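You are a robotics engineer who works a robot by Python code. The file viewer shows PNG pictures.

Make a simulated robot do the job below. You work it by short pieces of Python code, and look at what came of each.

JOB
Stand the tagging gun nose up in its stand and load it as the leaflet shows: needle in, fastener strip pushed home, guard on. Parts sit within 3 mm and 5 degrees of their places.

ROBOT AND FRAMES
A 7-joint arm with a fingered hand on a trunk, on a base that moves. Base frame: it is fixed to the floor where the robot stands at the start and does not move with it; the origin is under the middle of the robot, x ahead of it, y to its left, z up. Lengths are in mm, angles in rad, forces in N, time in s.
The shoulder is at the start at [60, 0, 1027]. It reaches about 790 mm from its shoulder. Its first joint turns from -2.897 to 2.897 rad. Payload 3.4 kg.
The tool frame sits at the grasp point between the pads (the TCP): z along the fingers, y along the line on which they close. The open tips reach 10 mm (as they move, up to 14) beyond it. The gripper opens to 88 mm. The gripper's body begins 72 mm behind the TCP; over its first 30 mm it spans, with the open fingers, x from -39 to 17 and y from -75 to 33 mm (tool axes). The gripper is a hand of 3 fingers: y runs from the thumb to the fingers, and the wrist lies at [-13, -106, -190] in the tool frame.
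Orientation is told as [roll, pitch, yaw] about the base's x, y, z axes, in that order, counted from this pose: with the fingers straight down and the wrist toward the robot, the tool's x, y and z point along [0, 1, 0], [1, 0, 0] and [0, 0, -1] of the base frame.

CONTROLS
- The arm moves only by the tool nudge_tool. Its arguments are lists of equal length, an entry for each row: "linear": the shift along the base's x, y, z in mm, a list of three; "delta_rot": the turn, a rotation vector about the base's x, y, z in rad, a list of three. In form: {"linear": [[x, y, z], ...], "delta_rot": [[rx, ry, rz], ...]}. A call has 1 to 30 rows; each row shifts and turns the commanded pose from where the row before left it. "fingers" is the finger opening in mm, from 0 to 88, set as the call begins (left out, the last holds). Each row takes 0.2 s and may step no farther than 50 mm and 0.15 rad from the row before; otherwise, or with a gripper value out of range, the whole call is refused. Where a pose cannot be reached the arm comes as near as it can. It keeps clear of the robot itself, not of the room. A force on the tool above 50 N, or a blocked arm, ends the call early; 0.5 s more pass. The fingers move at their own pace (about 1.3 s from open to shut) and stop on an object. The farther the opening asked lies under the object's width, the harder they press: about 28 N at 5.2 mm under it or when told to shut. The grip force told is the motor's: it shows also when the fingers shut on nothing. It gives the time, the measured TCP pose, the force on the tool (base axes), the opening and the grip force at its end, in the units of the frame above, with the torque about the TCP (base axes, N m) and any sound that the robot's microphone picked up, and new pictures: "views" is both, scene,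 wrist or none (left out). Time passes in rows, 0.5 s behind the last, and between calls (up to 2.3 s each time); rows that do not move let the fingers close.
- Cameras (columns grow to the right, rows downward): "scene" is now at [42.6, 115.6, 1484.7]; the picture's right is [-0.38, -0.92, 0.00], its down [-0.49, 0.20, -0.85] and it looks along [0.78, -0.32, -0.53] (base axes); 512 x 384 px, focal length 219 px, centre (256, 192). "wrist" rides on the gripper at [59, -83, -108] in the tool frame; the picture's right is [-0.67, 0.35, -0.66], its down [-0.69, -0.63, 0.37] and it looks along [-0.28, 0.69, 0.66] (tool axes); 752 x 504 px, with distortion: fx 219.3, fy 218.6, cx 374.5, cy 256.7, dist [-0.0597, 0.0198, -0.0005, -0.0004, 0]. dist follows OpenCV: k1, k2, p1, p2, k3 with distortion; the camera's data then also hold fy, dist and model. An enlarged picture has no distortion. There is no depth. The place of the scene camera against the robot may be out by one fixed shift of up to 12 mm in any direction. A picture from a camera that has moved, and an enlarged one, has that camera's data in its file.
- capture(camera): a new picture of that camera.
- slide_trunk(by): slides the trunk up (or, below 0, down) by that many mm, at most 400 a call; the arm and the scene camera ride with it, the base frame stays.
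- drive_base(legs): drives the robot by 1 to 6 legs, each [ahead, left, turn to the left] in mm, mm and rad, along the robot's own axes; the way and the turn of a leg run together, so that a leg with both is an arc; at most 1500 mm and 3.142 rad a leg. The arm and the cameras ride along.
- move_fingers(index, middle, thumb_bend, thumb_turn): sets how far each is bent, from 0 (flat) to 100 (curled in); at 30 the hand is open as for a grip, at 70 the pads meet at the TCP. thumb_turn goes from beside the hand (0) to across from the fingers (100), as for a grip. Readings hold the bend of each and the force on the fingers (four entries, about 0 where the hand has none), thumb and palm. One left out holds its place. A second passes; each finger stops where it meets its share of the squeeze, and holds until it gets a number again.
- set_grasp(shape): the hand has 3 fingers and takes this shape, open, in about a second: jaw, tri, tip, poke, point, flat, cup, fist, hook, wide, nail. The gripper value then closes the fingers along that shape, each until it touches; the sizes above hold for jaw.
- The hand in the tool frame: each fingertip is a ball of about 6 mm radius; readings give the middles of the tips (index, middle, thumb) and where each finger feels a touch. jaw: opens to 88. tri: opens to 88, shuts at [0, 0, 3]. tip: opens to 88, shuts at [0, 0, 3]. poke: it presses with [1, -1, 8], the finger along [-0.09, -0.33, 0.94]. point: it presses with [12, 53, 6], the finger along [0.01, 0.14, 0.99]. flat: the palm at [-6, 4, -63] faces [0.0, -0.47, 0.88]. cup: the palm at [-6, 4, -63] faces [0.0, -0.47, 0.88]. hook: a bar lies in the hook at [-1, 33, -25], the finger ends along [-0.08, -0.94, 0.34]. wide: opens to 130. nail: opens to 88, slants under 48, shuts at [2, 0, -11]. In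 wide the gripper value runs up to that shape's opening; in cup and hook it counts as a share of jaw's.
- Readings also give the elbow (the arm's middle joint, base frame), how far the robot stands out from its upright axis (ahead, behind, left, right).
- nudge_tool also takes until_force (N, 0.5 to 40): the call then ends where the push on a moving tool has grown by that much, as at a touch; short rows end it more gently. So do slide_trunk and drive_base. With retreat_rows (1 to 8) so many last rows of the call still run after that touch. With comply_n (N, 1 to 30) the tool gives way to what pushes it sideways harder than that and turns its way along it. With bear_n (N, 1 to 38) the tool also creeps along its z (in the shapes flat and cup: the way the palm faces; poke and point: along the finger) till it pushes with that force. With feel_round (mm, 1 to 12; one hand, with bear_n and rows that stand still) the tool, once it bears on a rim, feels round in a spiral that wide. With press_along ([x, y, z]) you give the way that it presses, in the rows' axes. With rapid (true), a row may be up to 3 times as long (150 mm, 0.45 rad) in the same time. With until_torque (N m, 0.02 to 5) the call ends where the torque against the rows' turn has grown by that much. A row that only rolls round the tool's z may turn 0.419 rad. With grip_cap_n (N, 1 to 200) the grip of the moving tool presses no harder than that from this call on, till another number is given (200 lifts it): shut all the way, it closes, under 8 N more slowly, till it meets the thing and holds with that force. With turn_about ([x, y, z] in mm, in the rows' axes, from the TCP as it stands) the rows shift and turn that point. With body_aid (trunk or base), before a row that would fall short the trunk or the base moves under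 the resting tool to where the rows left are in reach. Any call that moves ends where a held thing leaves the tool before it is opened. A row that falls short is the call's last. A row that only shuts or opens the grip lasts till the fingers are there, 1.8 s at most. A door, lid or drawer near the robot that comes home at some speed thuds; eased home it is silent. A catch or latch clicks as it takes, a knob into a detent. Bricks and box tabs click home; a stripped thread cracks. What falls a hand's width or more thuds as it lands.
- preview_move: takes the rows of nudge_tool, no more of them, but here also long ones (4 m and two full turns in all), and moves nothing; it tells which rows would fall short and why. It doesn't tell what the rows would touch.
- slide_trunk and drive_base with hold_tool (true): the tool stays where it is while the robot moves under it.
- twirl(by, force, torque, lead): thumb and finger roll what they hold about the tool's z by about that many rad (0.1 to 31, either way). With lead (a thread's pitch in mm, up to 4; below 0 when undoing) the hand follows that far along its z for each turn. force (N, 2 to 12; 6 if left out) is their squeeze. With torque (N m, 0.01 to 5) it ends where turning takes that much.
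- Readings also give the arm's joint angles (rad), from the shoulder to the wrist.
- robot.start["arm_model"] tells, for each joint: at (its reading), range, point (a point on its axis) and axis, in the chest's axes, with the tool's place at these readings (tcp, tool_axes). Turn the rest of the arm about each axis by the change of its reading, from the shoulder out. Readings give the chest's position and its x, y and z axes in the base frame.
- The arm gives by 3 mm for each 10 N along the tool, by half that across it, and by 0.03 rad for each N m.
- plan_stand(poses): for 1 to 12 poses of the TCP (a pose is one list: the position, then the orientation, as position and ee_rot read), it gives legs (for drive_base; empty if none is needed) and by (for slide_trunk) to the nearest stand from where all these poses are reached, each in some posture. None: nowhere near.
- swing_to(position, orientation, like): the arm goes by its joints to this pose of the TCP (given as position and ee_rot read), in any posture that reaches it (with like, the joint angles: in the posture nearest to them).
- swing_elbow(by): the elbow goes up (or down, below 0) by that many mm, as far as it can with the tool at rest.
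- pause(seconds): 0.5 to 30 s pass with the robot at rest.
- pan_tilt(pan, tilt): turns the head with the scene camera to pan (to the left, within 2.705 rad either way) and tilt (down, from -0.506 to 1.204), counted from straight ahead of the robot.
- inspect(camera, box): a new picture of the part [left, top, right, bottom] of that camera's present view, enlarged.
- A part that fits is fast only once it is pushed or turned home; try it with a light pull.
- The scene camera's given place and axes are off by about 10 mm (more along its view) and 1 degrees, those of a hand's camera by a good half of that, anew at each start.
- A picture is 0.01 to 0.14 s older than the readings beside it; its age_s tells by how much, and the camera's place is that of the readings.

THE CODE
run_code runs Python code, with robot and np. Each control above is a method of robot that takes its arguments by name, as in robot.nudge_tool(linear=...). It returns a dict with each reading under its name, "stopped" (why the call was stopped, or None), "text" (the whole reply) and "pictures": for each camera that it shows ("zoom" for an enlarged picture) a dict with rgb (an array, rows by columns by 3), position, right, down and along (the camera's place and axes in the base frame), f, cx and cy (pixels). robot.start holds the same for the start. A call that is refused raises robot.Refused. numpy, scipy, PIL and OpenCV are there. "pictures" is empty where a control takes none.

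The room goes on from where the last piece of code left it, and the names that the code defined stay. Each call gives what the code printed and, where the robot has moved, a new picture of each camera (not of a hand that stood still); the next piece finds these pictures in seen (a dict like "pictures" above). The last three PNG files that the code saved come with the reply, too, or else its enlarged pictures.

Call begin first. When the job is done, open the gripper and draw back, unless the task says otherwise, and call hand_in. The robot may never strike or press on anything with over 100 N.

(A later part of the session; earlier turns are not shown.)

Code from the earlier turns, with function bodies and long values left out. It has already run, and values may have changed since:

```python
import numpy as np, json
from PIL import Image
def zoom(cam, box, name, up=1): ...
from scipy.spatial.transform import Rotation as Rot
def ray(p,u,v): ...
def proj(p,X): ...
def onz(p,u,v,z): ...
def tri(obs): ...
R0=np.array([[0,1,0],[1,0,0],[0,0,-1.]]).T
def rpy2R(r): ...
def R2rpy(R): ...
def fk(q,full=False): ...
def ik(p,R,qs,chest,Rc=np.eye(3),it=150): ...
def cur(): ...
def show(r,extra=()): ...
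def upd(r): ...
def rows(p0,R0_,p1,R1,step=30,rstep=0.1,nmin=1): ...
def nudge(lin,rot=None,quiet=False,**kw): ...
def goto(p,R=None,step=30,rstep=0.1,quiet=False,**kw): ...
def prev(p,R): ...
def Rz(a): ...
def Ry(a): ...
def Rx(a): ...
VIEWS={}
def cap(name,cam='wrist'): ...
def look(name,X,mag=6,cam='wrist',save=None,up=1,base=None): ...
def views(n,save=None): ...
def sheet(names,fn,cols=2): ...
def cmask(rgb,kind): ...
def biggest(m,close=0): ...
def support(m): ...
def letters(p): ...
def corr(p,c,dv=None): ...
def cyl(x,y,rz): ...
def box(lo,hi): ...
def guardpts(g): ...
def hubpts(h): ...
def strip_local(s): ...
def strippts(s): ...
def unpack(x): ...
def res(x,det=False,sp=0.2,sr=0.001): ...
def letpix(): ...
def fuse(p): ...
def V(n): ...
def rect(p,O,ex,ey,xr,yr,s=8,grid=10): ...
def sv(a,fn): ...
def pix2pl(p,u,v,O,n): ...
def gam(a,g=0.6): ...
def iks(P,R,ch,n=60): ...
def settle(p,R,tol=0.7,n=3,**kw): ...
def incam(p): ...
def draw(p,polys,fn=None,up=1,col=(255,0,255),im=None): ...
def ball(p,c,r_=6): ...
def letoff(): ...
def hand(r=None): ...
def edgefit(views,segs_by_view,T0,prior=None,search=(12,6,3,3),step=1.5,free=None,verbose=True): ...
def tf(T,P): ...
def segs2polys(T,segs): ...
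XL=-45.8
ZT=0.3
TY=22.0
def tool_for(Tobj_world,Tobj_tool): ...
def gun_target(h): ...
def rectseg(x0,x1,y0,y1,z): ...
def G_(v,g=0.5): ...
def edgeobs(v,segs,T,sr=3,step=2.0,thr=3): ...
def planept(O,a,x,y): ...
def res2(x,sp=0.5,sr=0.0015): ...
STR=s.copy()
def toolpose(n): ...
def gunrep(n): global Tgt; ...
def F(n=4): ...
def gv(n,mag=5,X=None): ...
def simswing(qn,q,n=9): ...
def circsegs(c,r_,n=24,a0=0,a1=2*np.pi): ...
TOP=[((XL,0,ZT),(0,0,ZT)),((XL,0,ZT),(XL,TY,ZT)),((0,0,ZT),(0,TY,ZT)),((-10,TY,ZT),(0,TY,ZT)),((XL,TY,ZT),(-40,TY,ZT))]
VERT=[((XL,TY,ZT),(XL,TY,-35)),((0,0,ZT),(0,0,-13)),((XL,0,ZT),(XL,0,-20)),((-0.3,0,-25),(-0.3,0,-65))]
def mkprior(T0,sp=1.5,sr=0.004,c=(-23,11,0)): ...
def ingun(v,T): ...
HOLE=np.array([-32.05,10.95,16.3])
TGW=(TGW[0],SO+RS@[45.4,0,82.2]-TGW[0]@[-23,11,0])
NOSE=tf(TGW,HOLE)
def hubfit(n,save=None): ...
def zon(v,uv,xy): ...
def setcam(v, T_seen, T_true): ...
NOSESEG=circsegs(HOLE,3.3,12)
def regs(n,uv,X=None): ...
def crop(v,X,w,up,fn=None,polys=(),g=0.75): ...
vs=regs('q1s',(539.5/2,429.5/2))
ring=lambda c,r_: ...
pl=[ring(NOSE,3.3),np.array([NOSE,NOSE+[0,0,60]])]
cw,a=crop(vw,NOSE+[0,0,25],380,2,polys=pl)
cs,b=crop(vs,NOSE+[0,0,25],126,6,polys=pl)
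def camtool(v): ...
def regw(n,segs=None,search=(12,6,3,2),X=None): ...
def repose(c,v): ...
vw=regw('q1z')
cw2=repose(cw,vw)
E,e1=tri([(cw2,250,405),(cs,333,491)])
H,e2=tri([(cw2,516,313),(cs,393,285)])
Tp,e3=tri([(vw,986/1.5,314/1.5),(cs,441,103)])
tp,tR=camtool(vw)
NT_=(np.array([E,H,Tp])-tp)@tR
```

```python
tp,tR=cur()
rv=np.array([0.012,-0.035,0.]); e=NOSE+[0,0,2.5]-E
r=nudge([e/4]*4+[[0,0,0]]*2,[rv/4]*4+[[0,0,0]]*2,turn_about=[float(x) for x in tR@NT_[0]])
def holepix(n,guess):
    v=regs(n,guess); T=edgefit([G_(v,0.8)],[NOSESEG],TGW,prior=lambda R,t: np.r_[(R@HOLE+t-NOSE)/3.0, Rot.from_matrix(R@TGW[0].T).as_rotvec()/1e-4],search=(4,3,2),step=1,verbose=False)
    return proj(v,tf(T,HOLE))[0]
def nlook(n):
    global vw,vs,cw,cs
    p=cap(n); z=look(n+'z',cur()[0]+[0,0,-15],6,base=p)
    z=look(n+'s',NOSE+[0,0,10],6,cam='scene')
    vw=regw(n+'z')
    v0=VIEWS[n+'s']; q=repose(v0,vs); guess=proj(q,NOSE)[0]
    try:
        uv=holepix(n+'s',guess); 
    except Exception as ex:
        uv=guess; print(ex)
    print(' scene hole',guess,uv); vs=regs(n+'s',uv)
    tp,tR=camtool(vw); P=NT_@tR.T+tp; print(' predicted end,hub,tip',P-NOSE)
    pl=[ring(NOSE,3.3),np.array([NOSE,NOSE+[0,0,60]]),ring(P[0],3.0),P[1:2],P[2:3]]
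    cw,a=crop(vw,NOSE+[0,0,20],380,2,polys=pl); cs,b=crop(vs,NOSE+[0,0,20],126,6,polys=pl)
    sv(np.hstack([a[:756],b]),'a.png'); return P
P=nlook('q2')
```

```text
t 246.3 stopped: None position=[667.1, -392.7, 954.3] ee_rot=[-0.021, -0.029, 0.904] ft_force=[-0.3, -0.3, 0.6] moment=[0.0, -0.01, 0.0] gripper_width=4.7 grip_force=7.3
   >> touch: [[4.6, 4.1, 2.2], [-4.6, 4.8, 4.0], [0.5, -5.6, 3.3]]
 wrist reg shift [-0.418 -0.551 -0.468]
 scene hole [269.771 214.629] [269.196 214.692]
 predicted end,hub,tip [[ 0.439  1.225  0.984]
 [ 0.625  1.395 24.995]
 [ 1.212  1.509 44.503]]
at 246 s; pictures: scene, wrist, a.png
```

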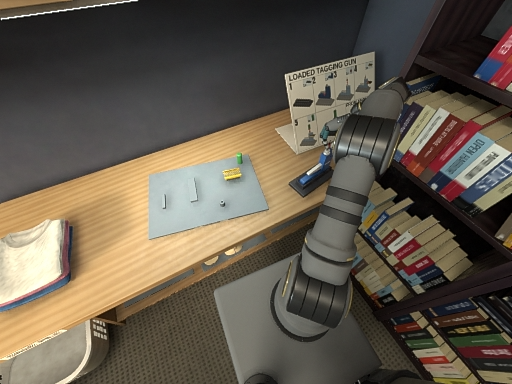

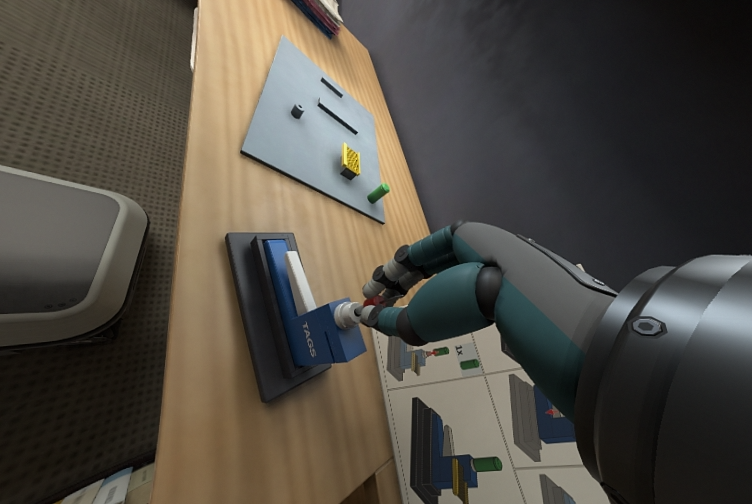

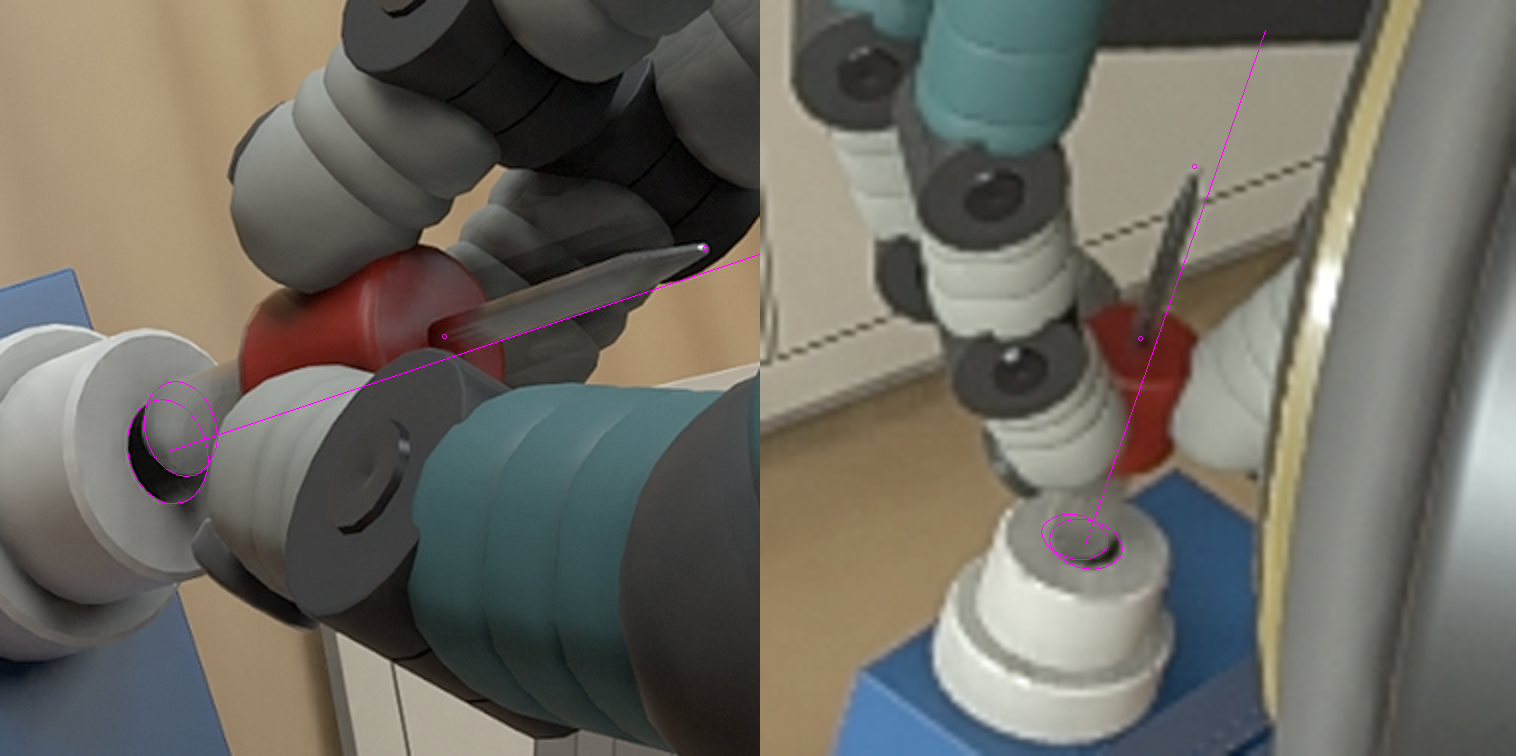

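```python
r=nudge([[-0.2,-1.1,0.4],[0,0,0],[0,0,0]])
P=nlook('q3')
```

```text
t 247.0 stopped: None position=[666.6, -392.6, 956.1] ee_rot=[-0.021, -0.029, 0.904] ft_force=[-0.4, -0.4, -0.5] moment=[0.03, 0.0, -0.01] gripper_width=4.7 grip_force=6.9
   >> touch: [[4.5, 4.1, 2.9], [-4.8, 4.9, 4.4], [-0.1, -4.6, 3.1]]
 wrist reg shift [-0.534  0.325 -0.39 ]
 scene hole [269.313 214.692] [269.028 214.951]
 predicted end,hub,tip [[ 0.029  0.252  1.269]
 [ 0.229  0.404 25.281]
 [ 0.828  0.503 44.788]]
at 247 s; pictures: scene, wrist, a.png
```

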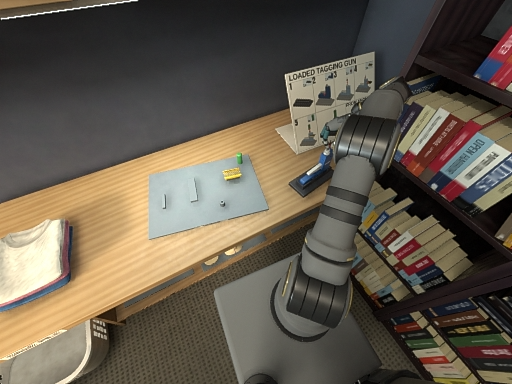

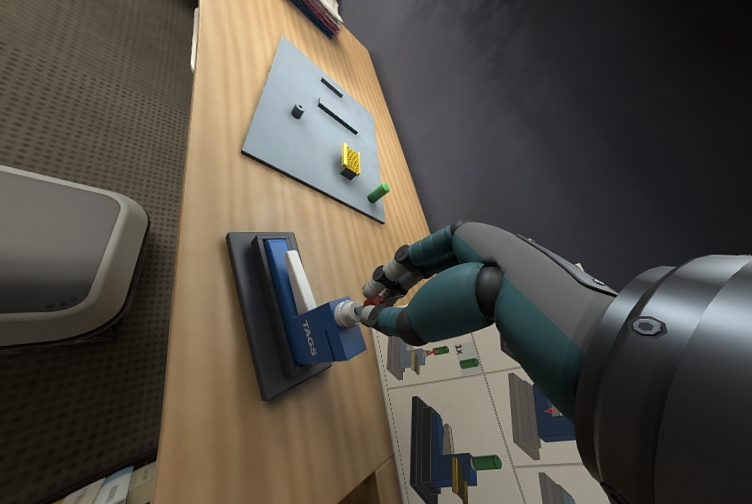

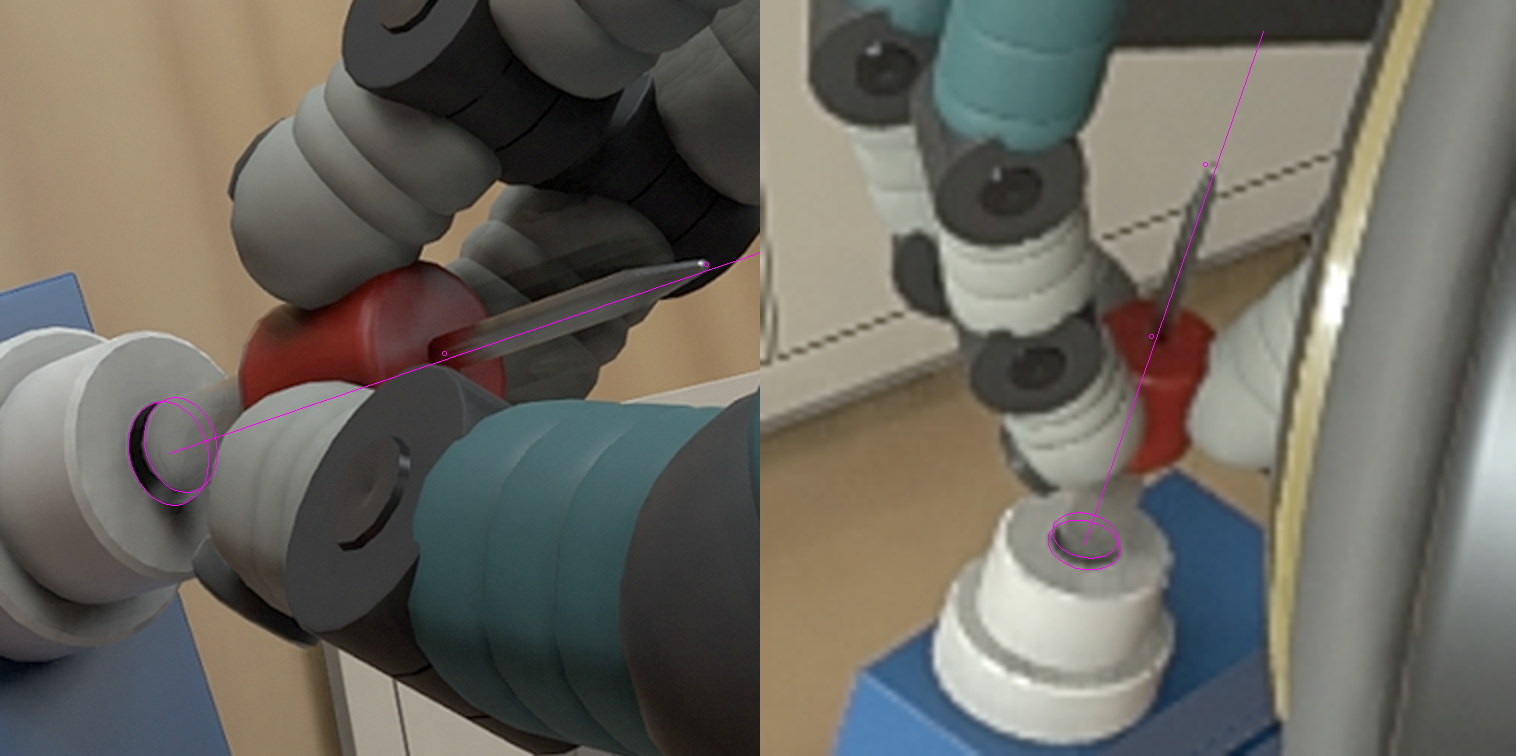

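```python
r=nudge([[0.1,0,-1.2]]*3,until_force=3); f=F(); hand()
P=nlook('q4')
```

```text
t 248.2 stopped: None position=[666.7, -393.9, 952.7] ee_rot=[-0.021, -0.029, 0.904] ft_force=[-0.1, -0.7, -1.0] moment=[0.0, 0.0, 0.01] gripper_width=4.7 grip_force=7.0
   >> touch: [[3.6, 4.0, 3.2], [-4.6, 5.1, 3.2], [0.1, -4.6, 3.7]]
  F stand frame [ 0.092 -0.004 -0.22 ] M [ 0.032  0.002 -0.02 ] pos [666.7, -394.0, 952.7]
  tips [[8.0, 6.9, 3.4], [-7.6, 8.6, 3.4], [1.7, -8.8, 1.9]] forces [2.7, 5.1, 0.0, 0.0, 6.2, 0.1] bend [69.0, 68.0, 68.0, 100.0]
   touch [[5.4, 3.9, 2.2], [-4.9, 5.2, 2.9], [0.5, -4.5, 3.9]]
 wrist reg shift [-0.544  0.062 -0.459]
 scene hole [269.049 214.83 ] [268.848 214.775]
 predicted end,hub,tip [[ 0.62  -0.525 -1.32 ]
 [ 0.815 -0.351 22.691]
 [ 1.41  -0.234 42.199]]
at 249 s; pictures: scene, wrist, a.png
```

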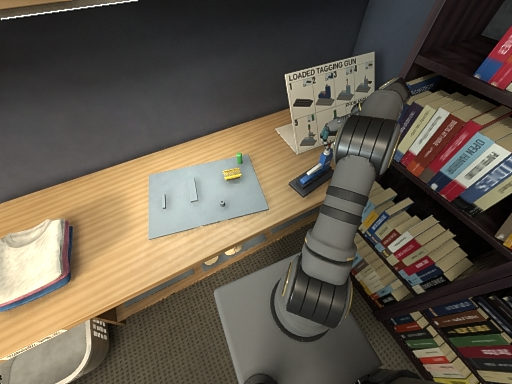

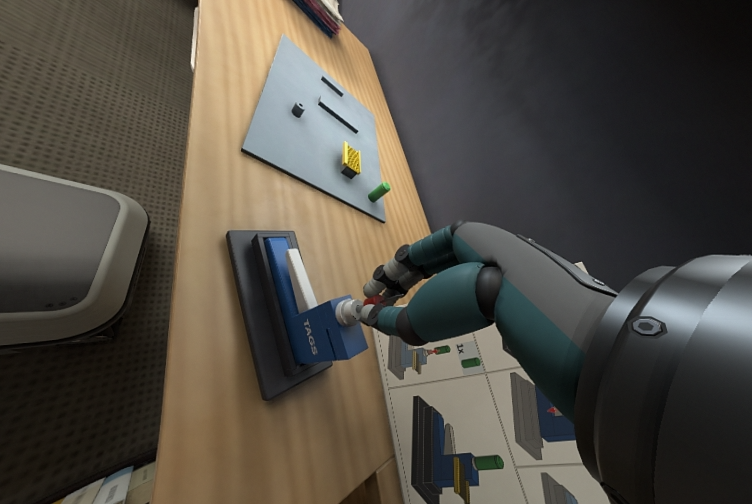

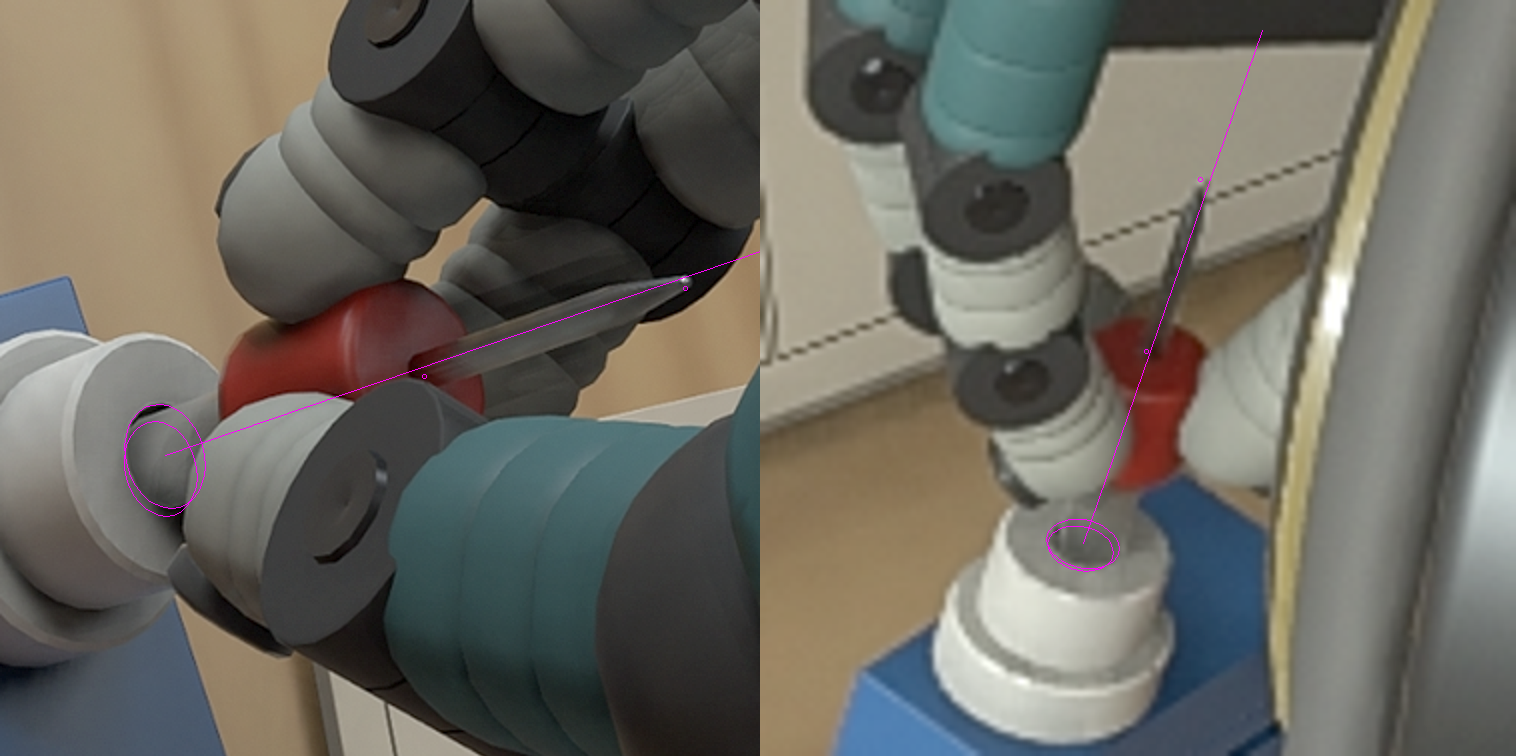

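```python
for i in range(4):
    r=nudge([[0,0,-1.0]]*3,until_force=3,quiet=True); f=F()
    if r['stopped'] or f[2]>1.5: break
hand()
P=nlook('q5')
```

```text
F stand frame [ 0.038 -0.093 -0.08 ] M [-0.012 -0.007 -0.02 ] pos [665.4, -393.5, 951.7]
  F stand frame [0.076 0.052 0.1  ] M [-0.003 -0.01   0.01 ] pos [666.1, -394.0, 947.0]
  F stand frame [ 0.069 -0.132 -0.12 ] M [-0.019  0.005  0.   ] pos [668.2, -394.4, 943.1]
  F stand frame [ 0.259 -0.078 -0.03 ] M [-0.019  0.005 -0.02 ] pos [666.0, -395.2, 941.4]
  tips [[8.0, 6.9, 3.4], [-7.6, 8.6, 3.4], [0.0, -8.9, 2.1]] forces [2.4, 5.4, 0.0, 0.0, 6.0, 0.0] bend [70.0, 68.0, 67.0, 100.0]
   touch [[4.3, 3.8, 2.6], [-4.9, 5.0, 4.0], [-0.8, -4.4, 1.8]]
 wrist reg shift [0.762 0.7   0.9  ]
 scene hole [268.869 214.655] [275.214 218.423]
 predicted end,hub,tip [[ -0.947  -2.021 -14.137]
 [ -0.762  -1.845   9.874]
 [ -0.176  -1.726  29.382]]
at 256 s; pictures: scene, wrist, a.png
```

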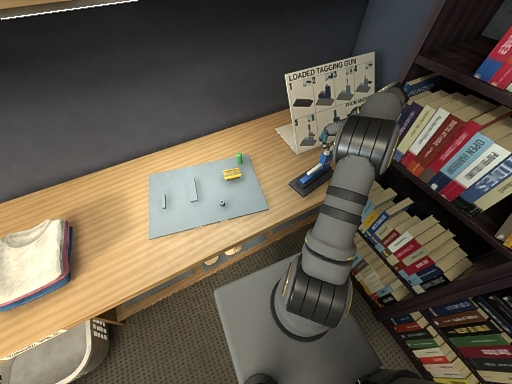

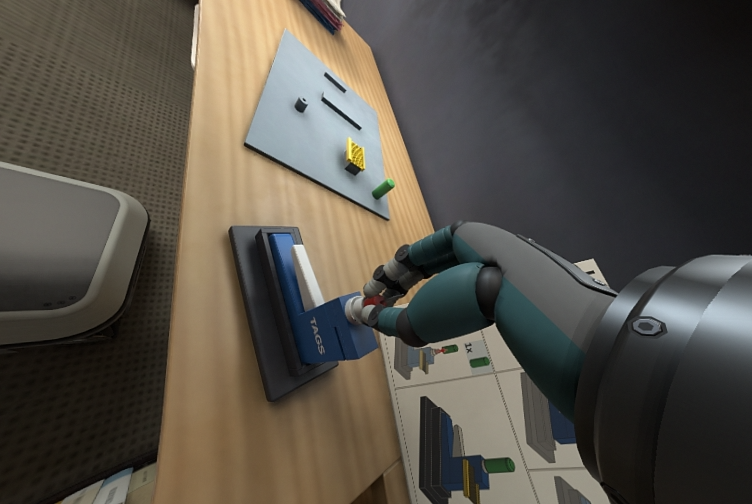

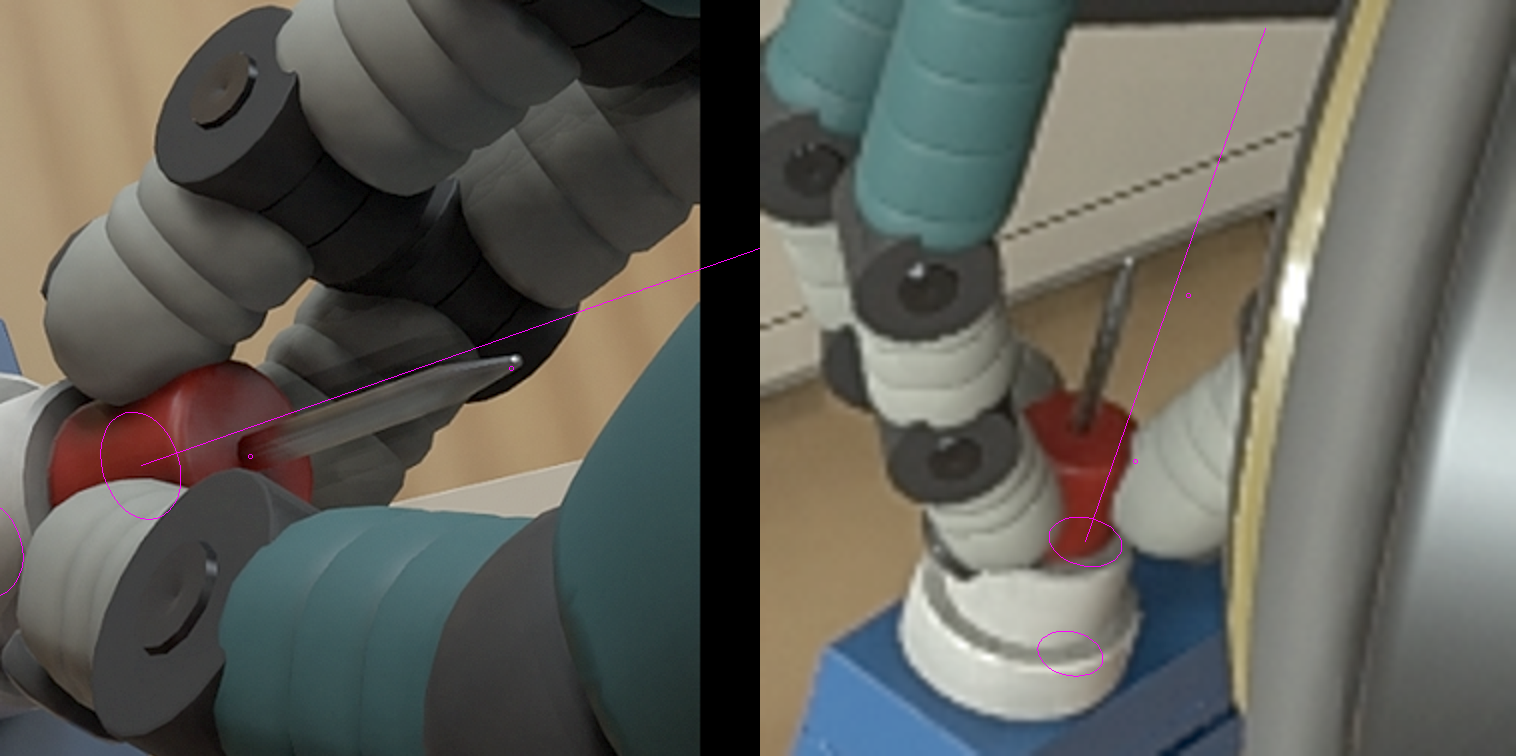

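```python
for i in range(5):
    r=nudge([[0,0,-1.0]]*2,until_force=6); f=F(); hand()
    if r['stopped'] or f[2]>5: break
def plain(n,X,up=1.5):
    p=cap(n); look(n+'z',X,6,base=p,save='a.png',up=up); z=look(n+'s',X,6,cam='scene')
    sv(crop(repose(z,vs),X,170,5)[1],'b.png')
vs=regs('q4s',(268.85,214.78))
plain('q6',NOSE+[0,0,8])
```

```text
t 257.1 stopped: None position=[665.8, -395.3, 941.0] ee_rot=[-0.021, -0.032, 0.903] ft_force=[-0.6, -0.4, 3.1] moment=[0.0, 0.02, 0.04] gripper_width=6.0 grip_force=6.6
   >> touch: [[3.7, 4.9, 3.1], [-3.6, 5.2, 4.7], [0.6, -4.7, 2.6]]
   >> heard: snap
  F stand frame [0.25  0.441 2.95 ] M [0.024 0.014 0.01 ] pos [665.7, -395.3, 941.0]
  tips [[8.0, 6.9, 3.4], [-7.6, 8.6, 3.4], [0.0, -8.9, 2.1]] forces [2.4, 6.5, 0.0, 0.0, 6.4, 0.0] bend [70.0, 69.0, 67.0, 100.0]
   touch [[5.1, 4.0, 2.6], [-4.1, 4.9, 5.8], [-0.3, -5.2, 2.9]]
t 258.7 stopped: None position=[666.1, -393.1, 940.9] ee_rot=[-0.021, -0.032, 0.903] ft_force=[-0.3, -1.0, 7.4] moment=[0.02, -0.06, 0.01] gripper_width=6.2 grip_force=7.0
   >> touch: [[3.4, 3.5, 2.9], [-4.5, 4.7, 5.5], [0.5, -3.9, 1.8]]
  F stand frame [ 0.332 -0.428  7.32 ] M [ 0.037  0.021 -0.03 ] pos [666.6, -392.9, 940.8]
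  tips [[7.9, 6.7, 3.2], [-7.6, 8.6, 3.4], [0.1, -9.5, 2.3]] forces [2.5, 7.5, 0.0, 0.0, 7.5, 0.1] bend [70.0, 69.0, 67.0, 100.0]
   touch [[4.3, 3.6, 3.6], [-4.3, 4.9, 4.9], [-0.7, -5.0, 1.4]]
at 260 s; pictures: scene, wrist, a.png, b.png
```

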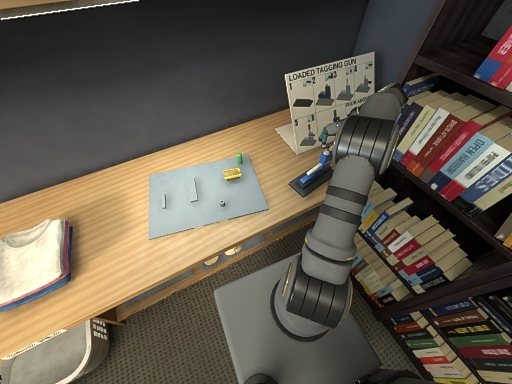

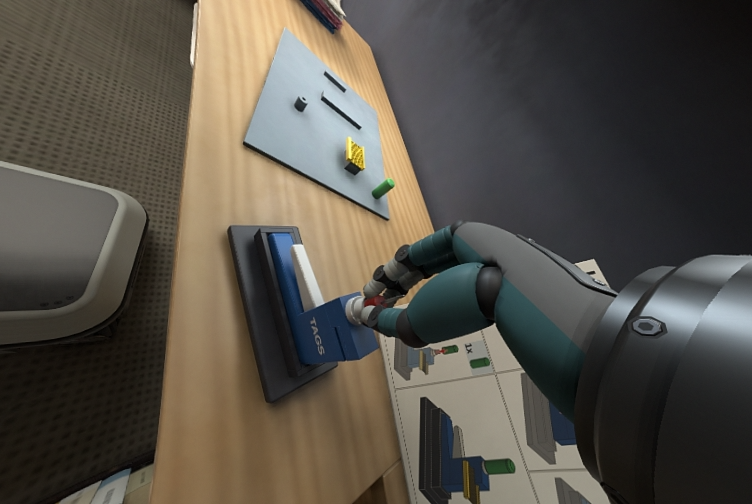

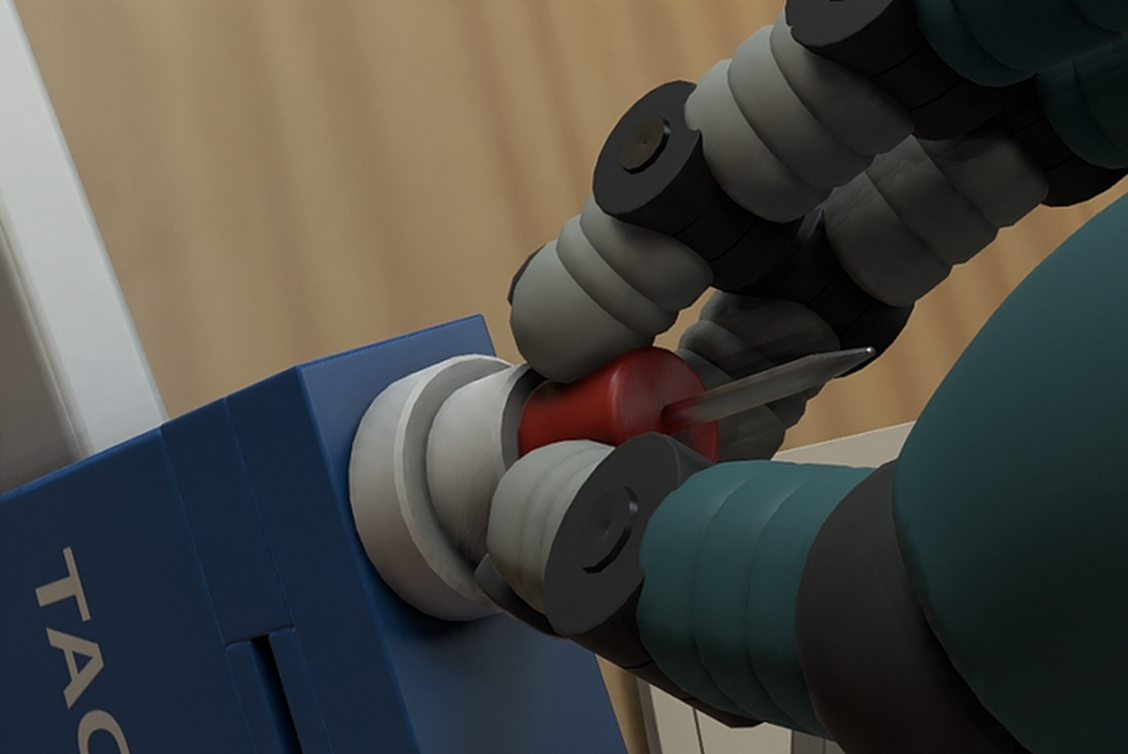

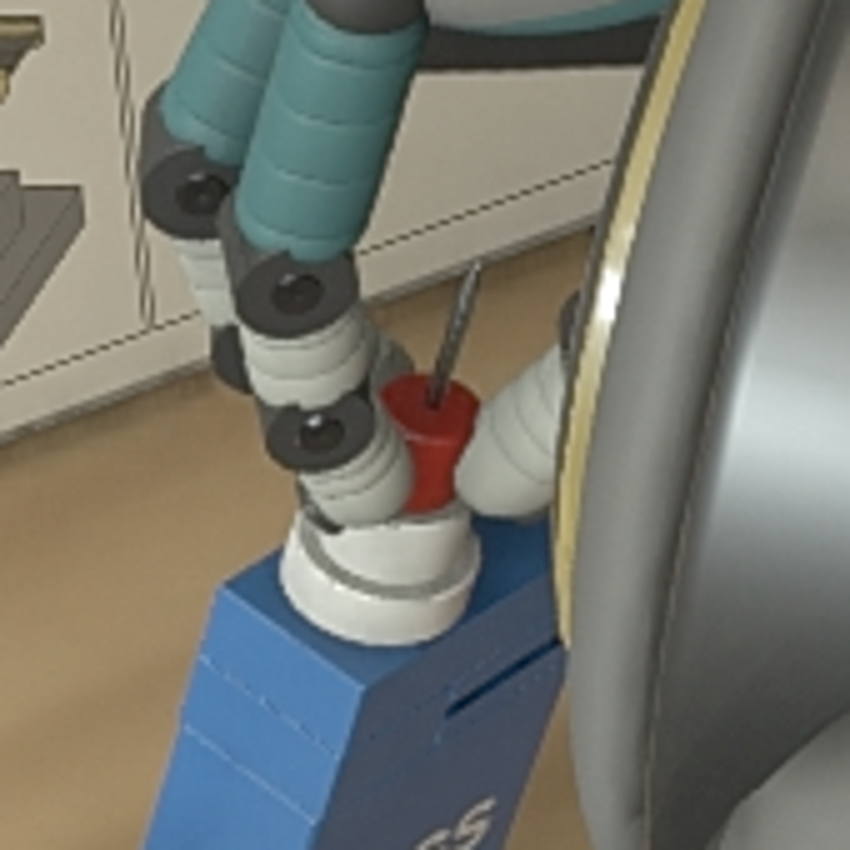

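```python
for i in range(6):
    r=nudge([[0,0,1.2]],quiet=True); f=F()
    if f[2]<-0.5 or r['position'][2]>943.2: break
plain('q7',NOSE+[0,0,8]); hand()
```

```text
F stand frame [-0.818 -0.478  5.42 ] M [ 0.007 -0.012  0.01 ] pos [667.3, -393.6, 940.7]
  F stand frame [-0.877 -0.307  3.05 ] M [ 0.     0.041 -0.01 ] pos [667.3, -393.9, 941.0]
  F stand frame [-0.014 -0.172  1.28 ] M [ 0.039 -0.01  -0.01 ] pos [666.9, -393.9, 941.2]
  F stand frame [-0.497 -0.159 -0.8  ] M [-0.003 -0.01  -0.02 ] pos [667.5, -394.2, 943.5]
  tips [[7.9, 6.9, 2.6], [-7.6, 8.6, 3.4], [-0.3, -9.7, 2.4]] forces [2.7, 5.1, 0.0, 0.1, 5.6, 0.1] bend [70.0, 69.0, 67.0, 100.0]
   touch [[3.6, 3.7, 3.0], [-3.9, 4.8, 4.0], [-0.5, -5.0, 1.6]]
at 265 s; pictures: scene, wrist, a.png, b.png
```

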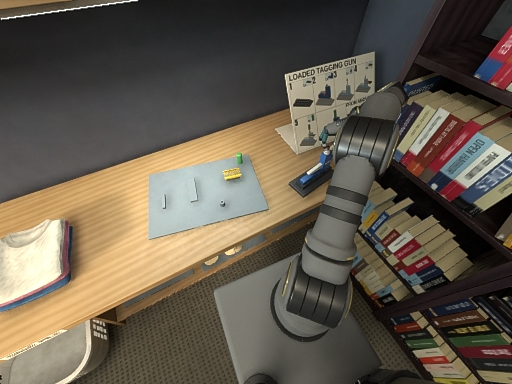

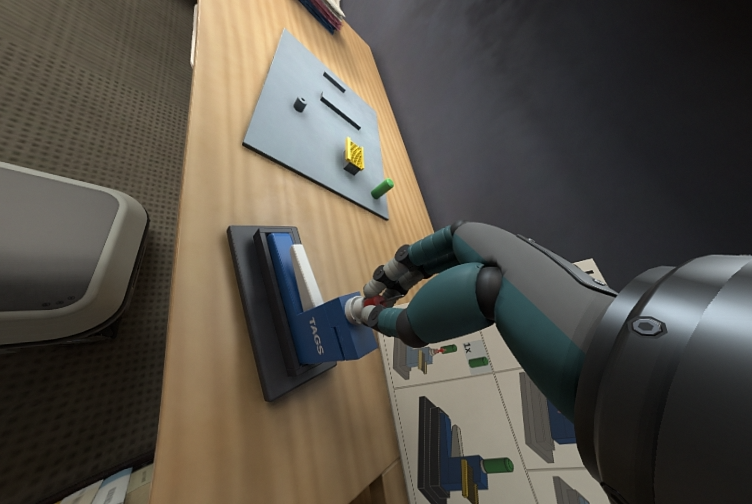

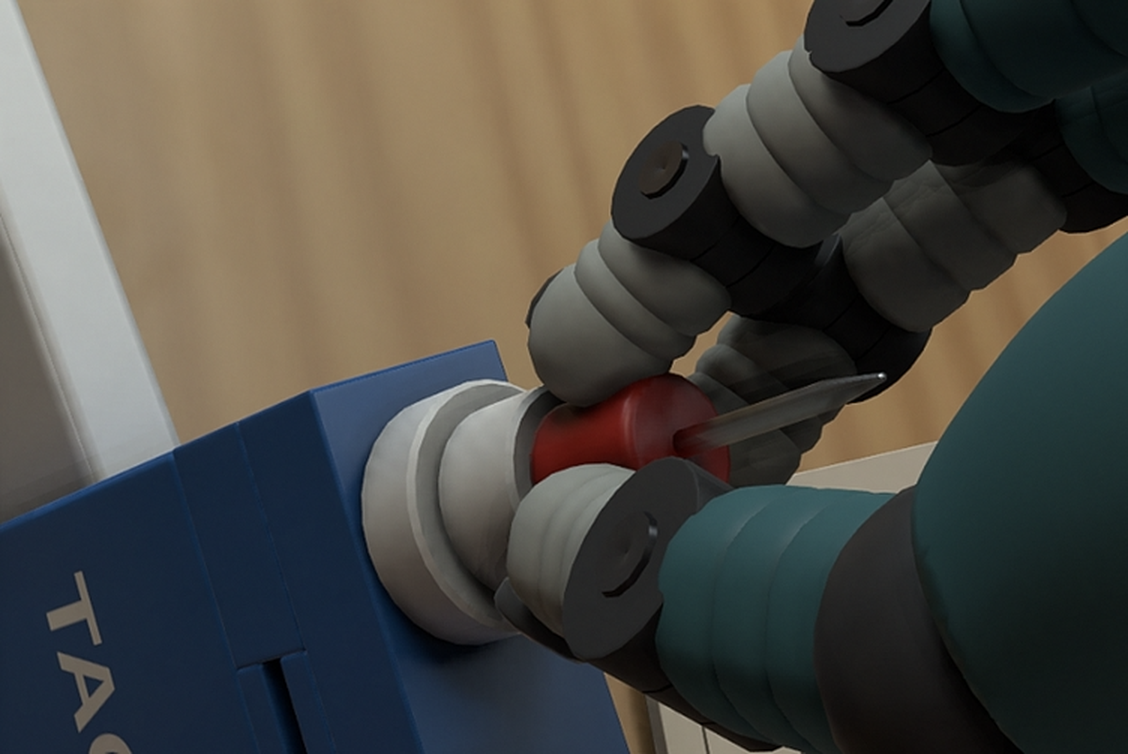

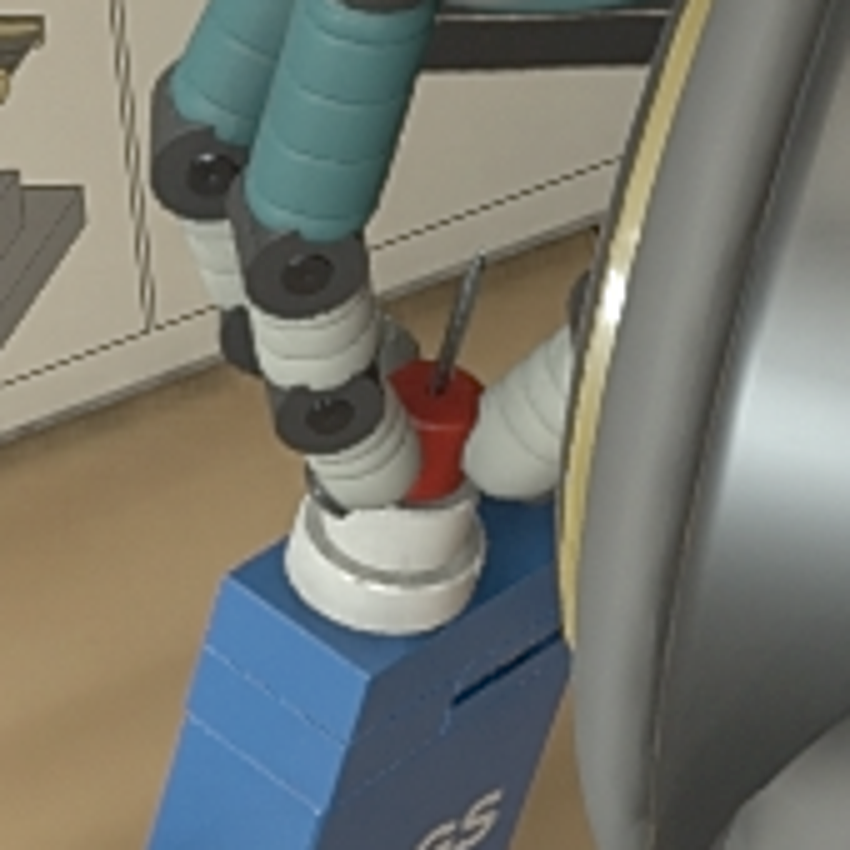

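```python
r=nudge([[0,0,-1]]*3,quiet=True); f=F()
r=nudge([[0,0,0]]*5,fingers=32,quiet=True)
r=nudge([[0,0,6]]*9,until_force=3)
gv('n7',5)
Tstr=(Rz(STR[3]),STR[:3].copy())
ex,ey=Tstr[0][:,0],Tstr[0][:,1]
a=rect(V('v5strip'),STR[:3]-ey*31,ex,[0,0,1],(-24,24),(-26,10),s=15,grid=2)
b=rect(V('v3strip'),STR[:3]+ey*31,ex,[0,0,1],(-24,24),(-26,10),s=15,grid=2)
c=rect(V('v8strip'),STR[:3]+ey*31,ex,[0,0,1],(-24,24),(-26,10),s=15,grid=2)
d=rect(V('v2bstrip'),STR[:3]+ey*31,ex,[0,0,1],(-24,24),(-26,10),s=15,grid=2)
sv(np.vstack([np.hstack([a,b]),np.hstack([c,d])]),'b.png')
sheet(['n7n','v4strip','v5strip','v6strip'],'a.png')
```

```text
F stand frame [-0.775 -0.272  4.1  ] M [0.024 0.014 0.   ] pos [667.2, -393.5, 940.8]
t 272.2 stopped: None position=[668.0, -393.7, 993.0] ee_rot=[-0.021, -0.03, 0.901] ft_force=[0.0, -0.1, -0.9] moment=[0.01, 0.01, -0.04] gripper_width=31.7 grip_force=0.1
at 273 s; pictures: scene, wrist, b.png, a.png
```

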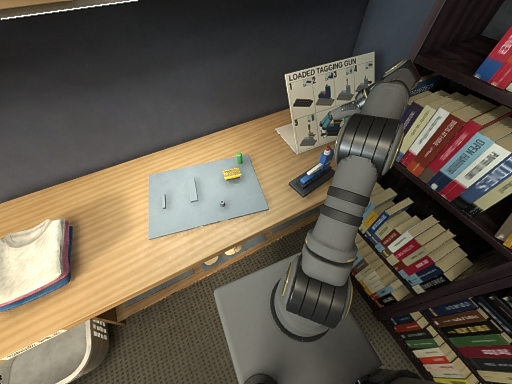

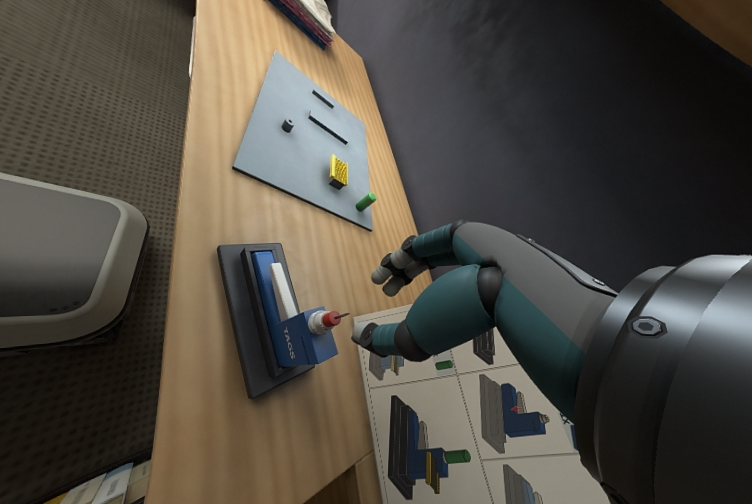

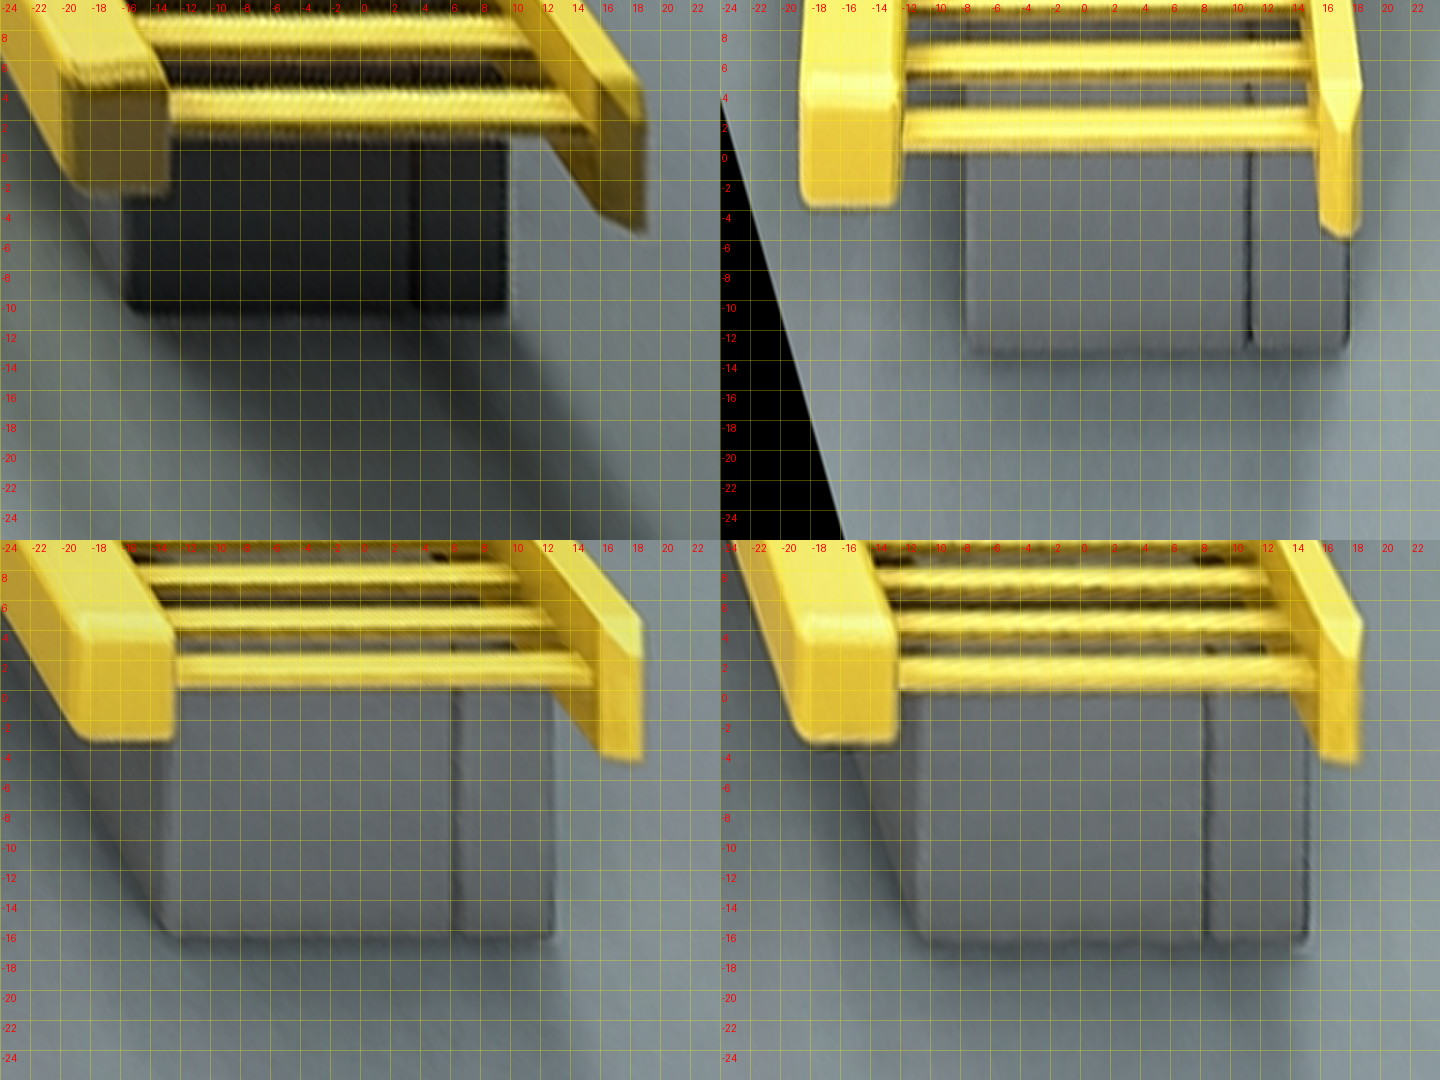

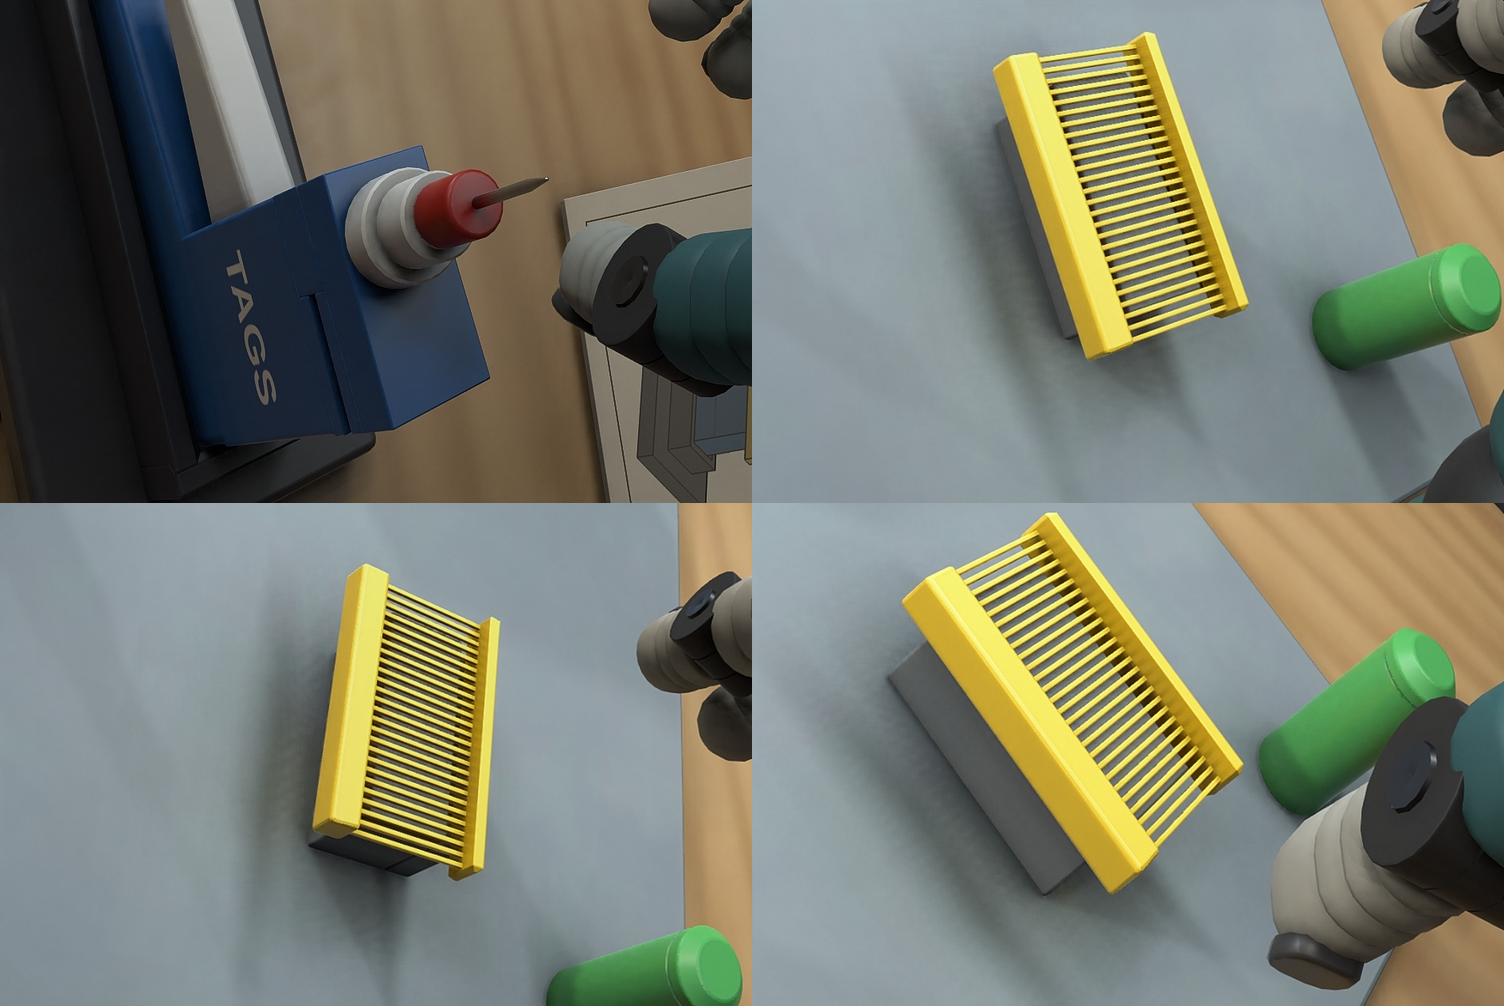

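```python
RP=Rz(STR[3])@R0
Pp=STR[:3]-ey*15+[0,0,3.0]; print(Pp)
r=goto([680,-300,1000],Rz(0.4)@R0,step=15,rstep=0.08)
r=goto(Pp+[0,0,110],RP,step=20,rstep=0.08,fingers=56)
r=goto(Pp+[0,0,25],RP,step=12); nudge([[0,0,0]]*2,quiet=True)
# strip model (x to the bar, y along, z up)
L2=30.9
def Yl(x,z,y0=-L2+1.5,y1=L2-1.5): return ((x,y0,z),(x,y1,z))
def sseg(y0=-L2+1.5): return [Yl(18.55,4.55,y0,L2-3),Yl(15.7,4.55,y0,L2-3),Yl(-18.5,-3.1,y0),Yl(-12.1,3.2,y0),((-18.0,L2-0.2,3.1),(-12.6,L2-0.2,3.1))]
p=cap('r1'); z=look('r1z',STR[:3],4,base=p)
draw(V('r1z'),segs2polys(Tstr,sseg()),'a.png',up=2)
```

```text
[778.052 -95.308 835.522]
t 274.5 stopped: None position=[679.6, -300.8, 998.5] ee_rot=[-0.006, -0.002, 0.4] ft_force=[-0.3, 0.0, -0.3] moment=[-0.04, 0.01, -0.02] gripper_width=31.7 grip_force=0.0 joint angles=[0.469, 0.237, -0.304, 1.723, 0.78, 1.044, -1.513] elbow=[374.6, -140.5, 1271.3]
t 278.1 stopped: None position=[778.6, -95.5, 945.7] ee_rot=[0.008, 0.002, -0.119] ft_force=[-0.2, -0.5, -0.5] moment=[0.0, 0.03, 0.01] gripper_width=54.7 grip_force=0.0 joint angles=[-0.258, 0.25, -0.311, 1.887, 0.063, 0.375, 0.052] elbow=[393.3, -74.4, 1270.4]
t 280.1 stopped: None position=[776.2, -95.3, 861.7] ee_rot=[-0.005, -0.003, -0.118] ft_force=[-0.1, -0.4, -0.5] moment=[-0.04, 0.0, 0.02] gripper_width=54.8 grip_force=0.1 joint angles=[-0.19, 0.415, -0.232, 1.972, 0.115, 0.12, 0.016] elbow=[429.6, -73.1, 1251.2]
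at 281 s; pictures: scene, wrist, a.png
```

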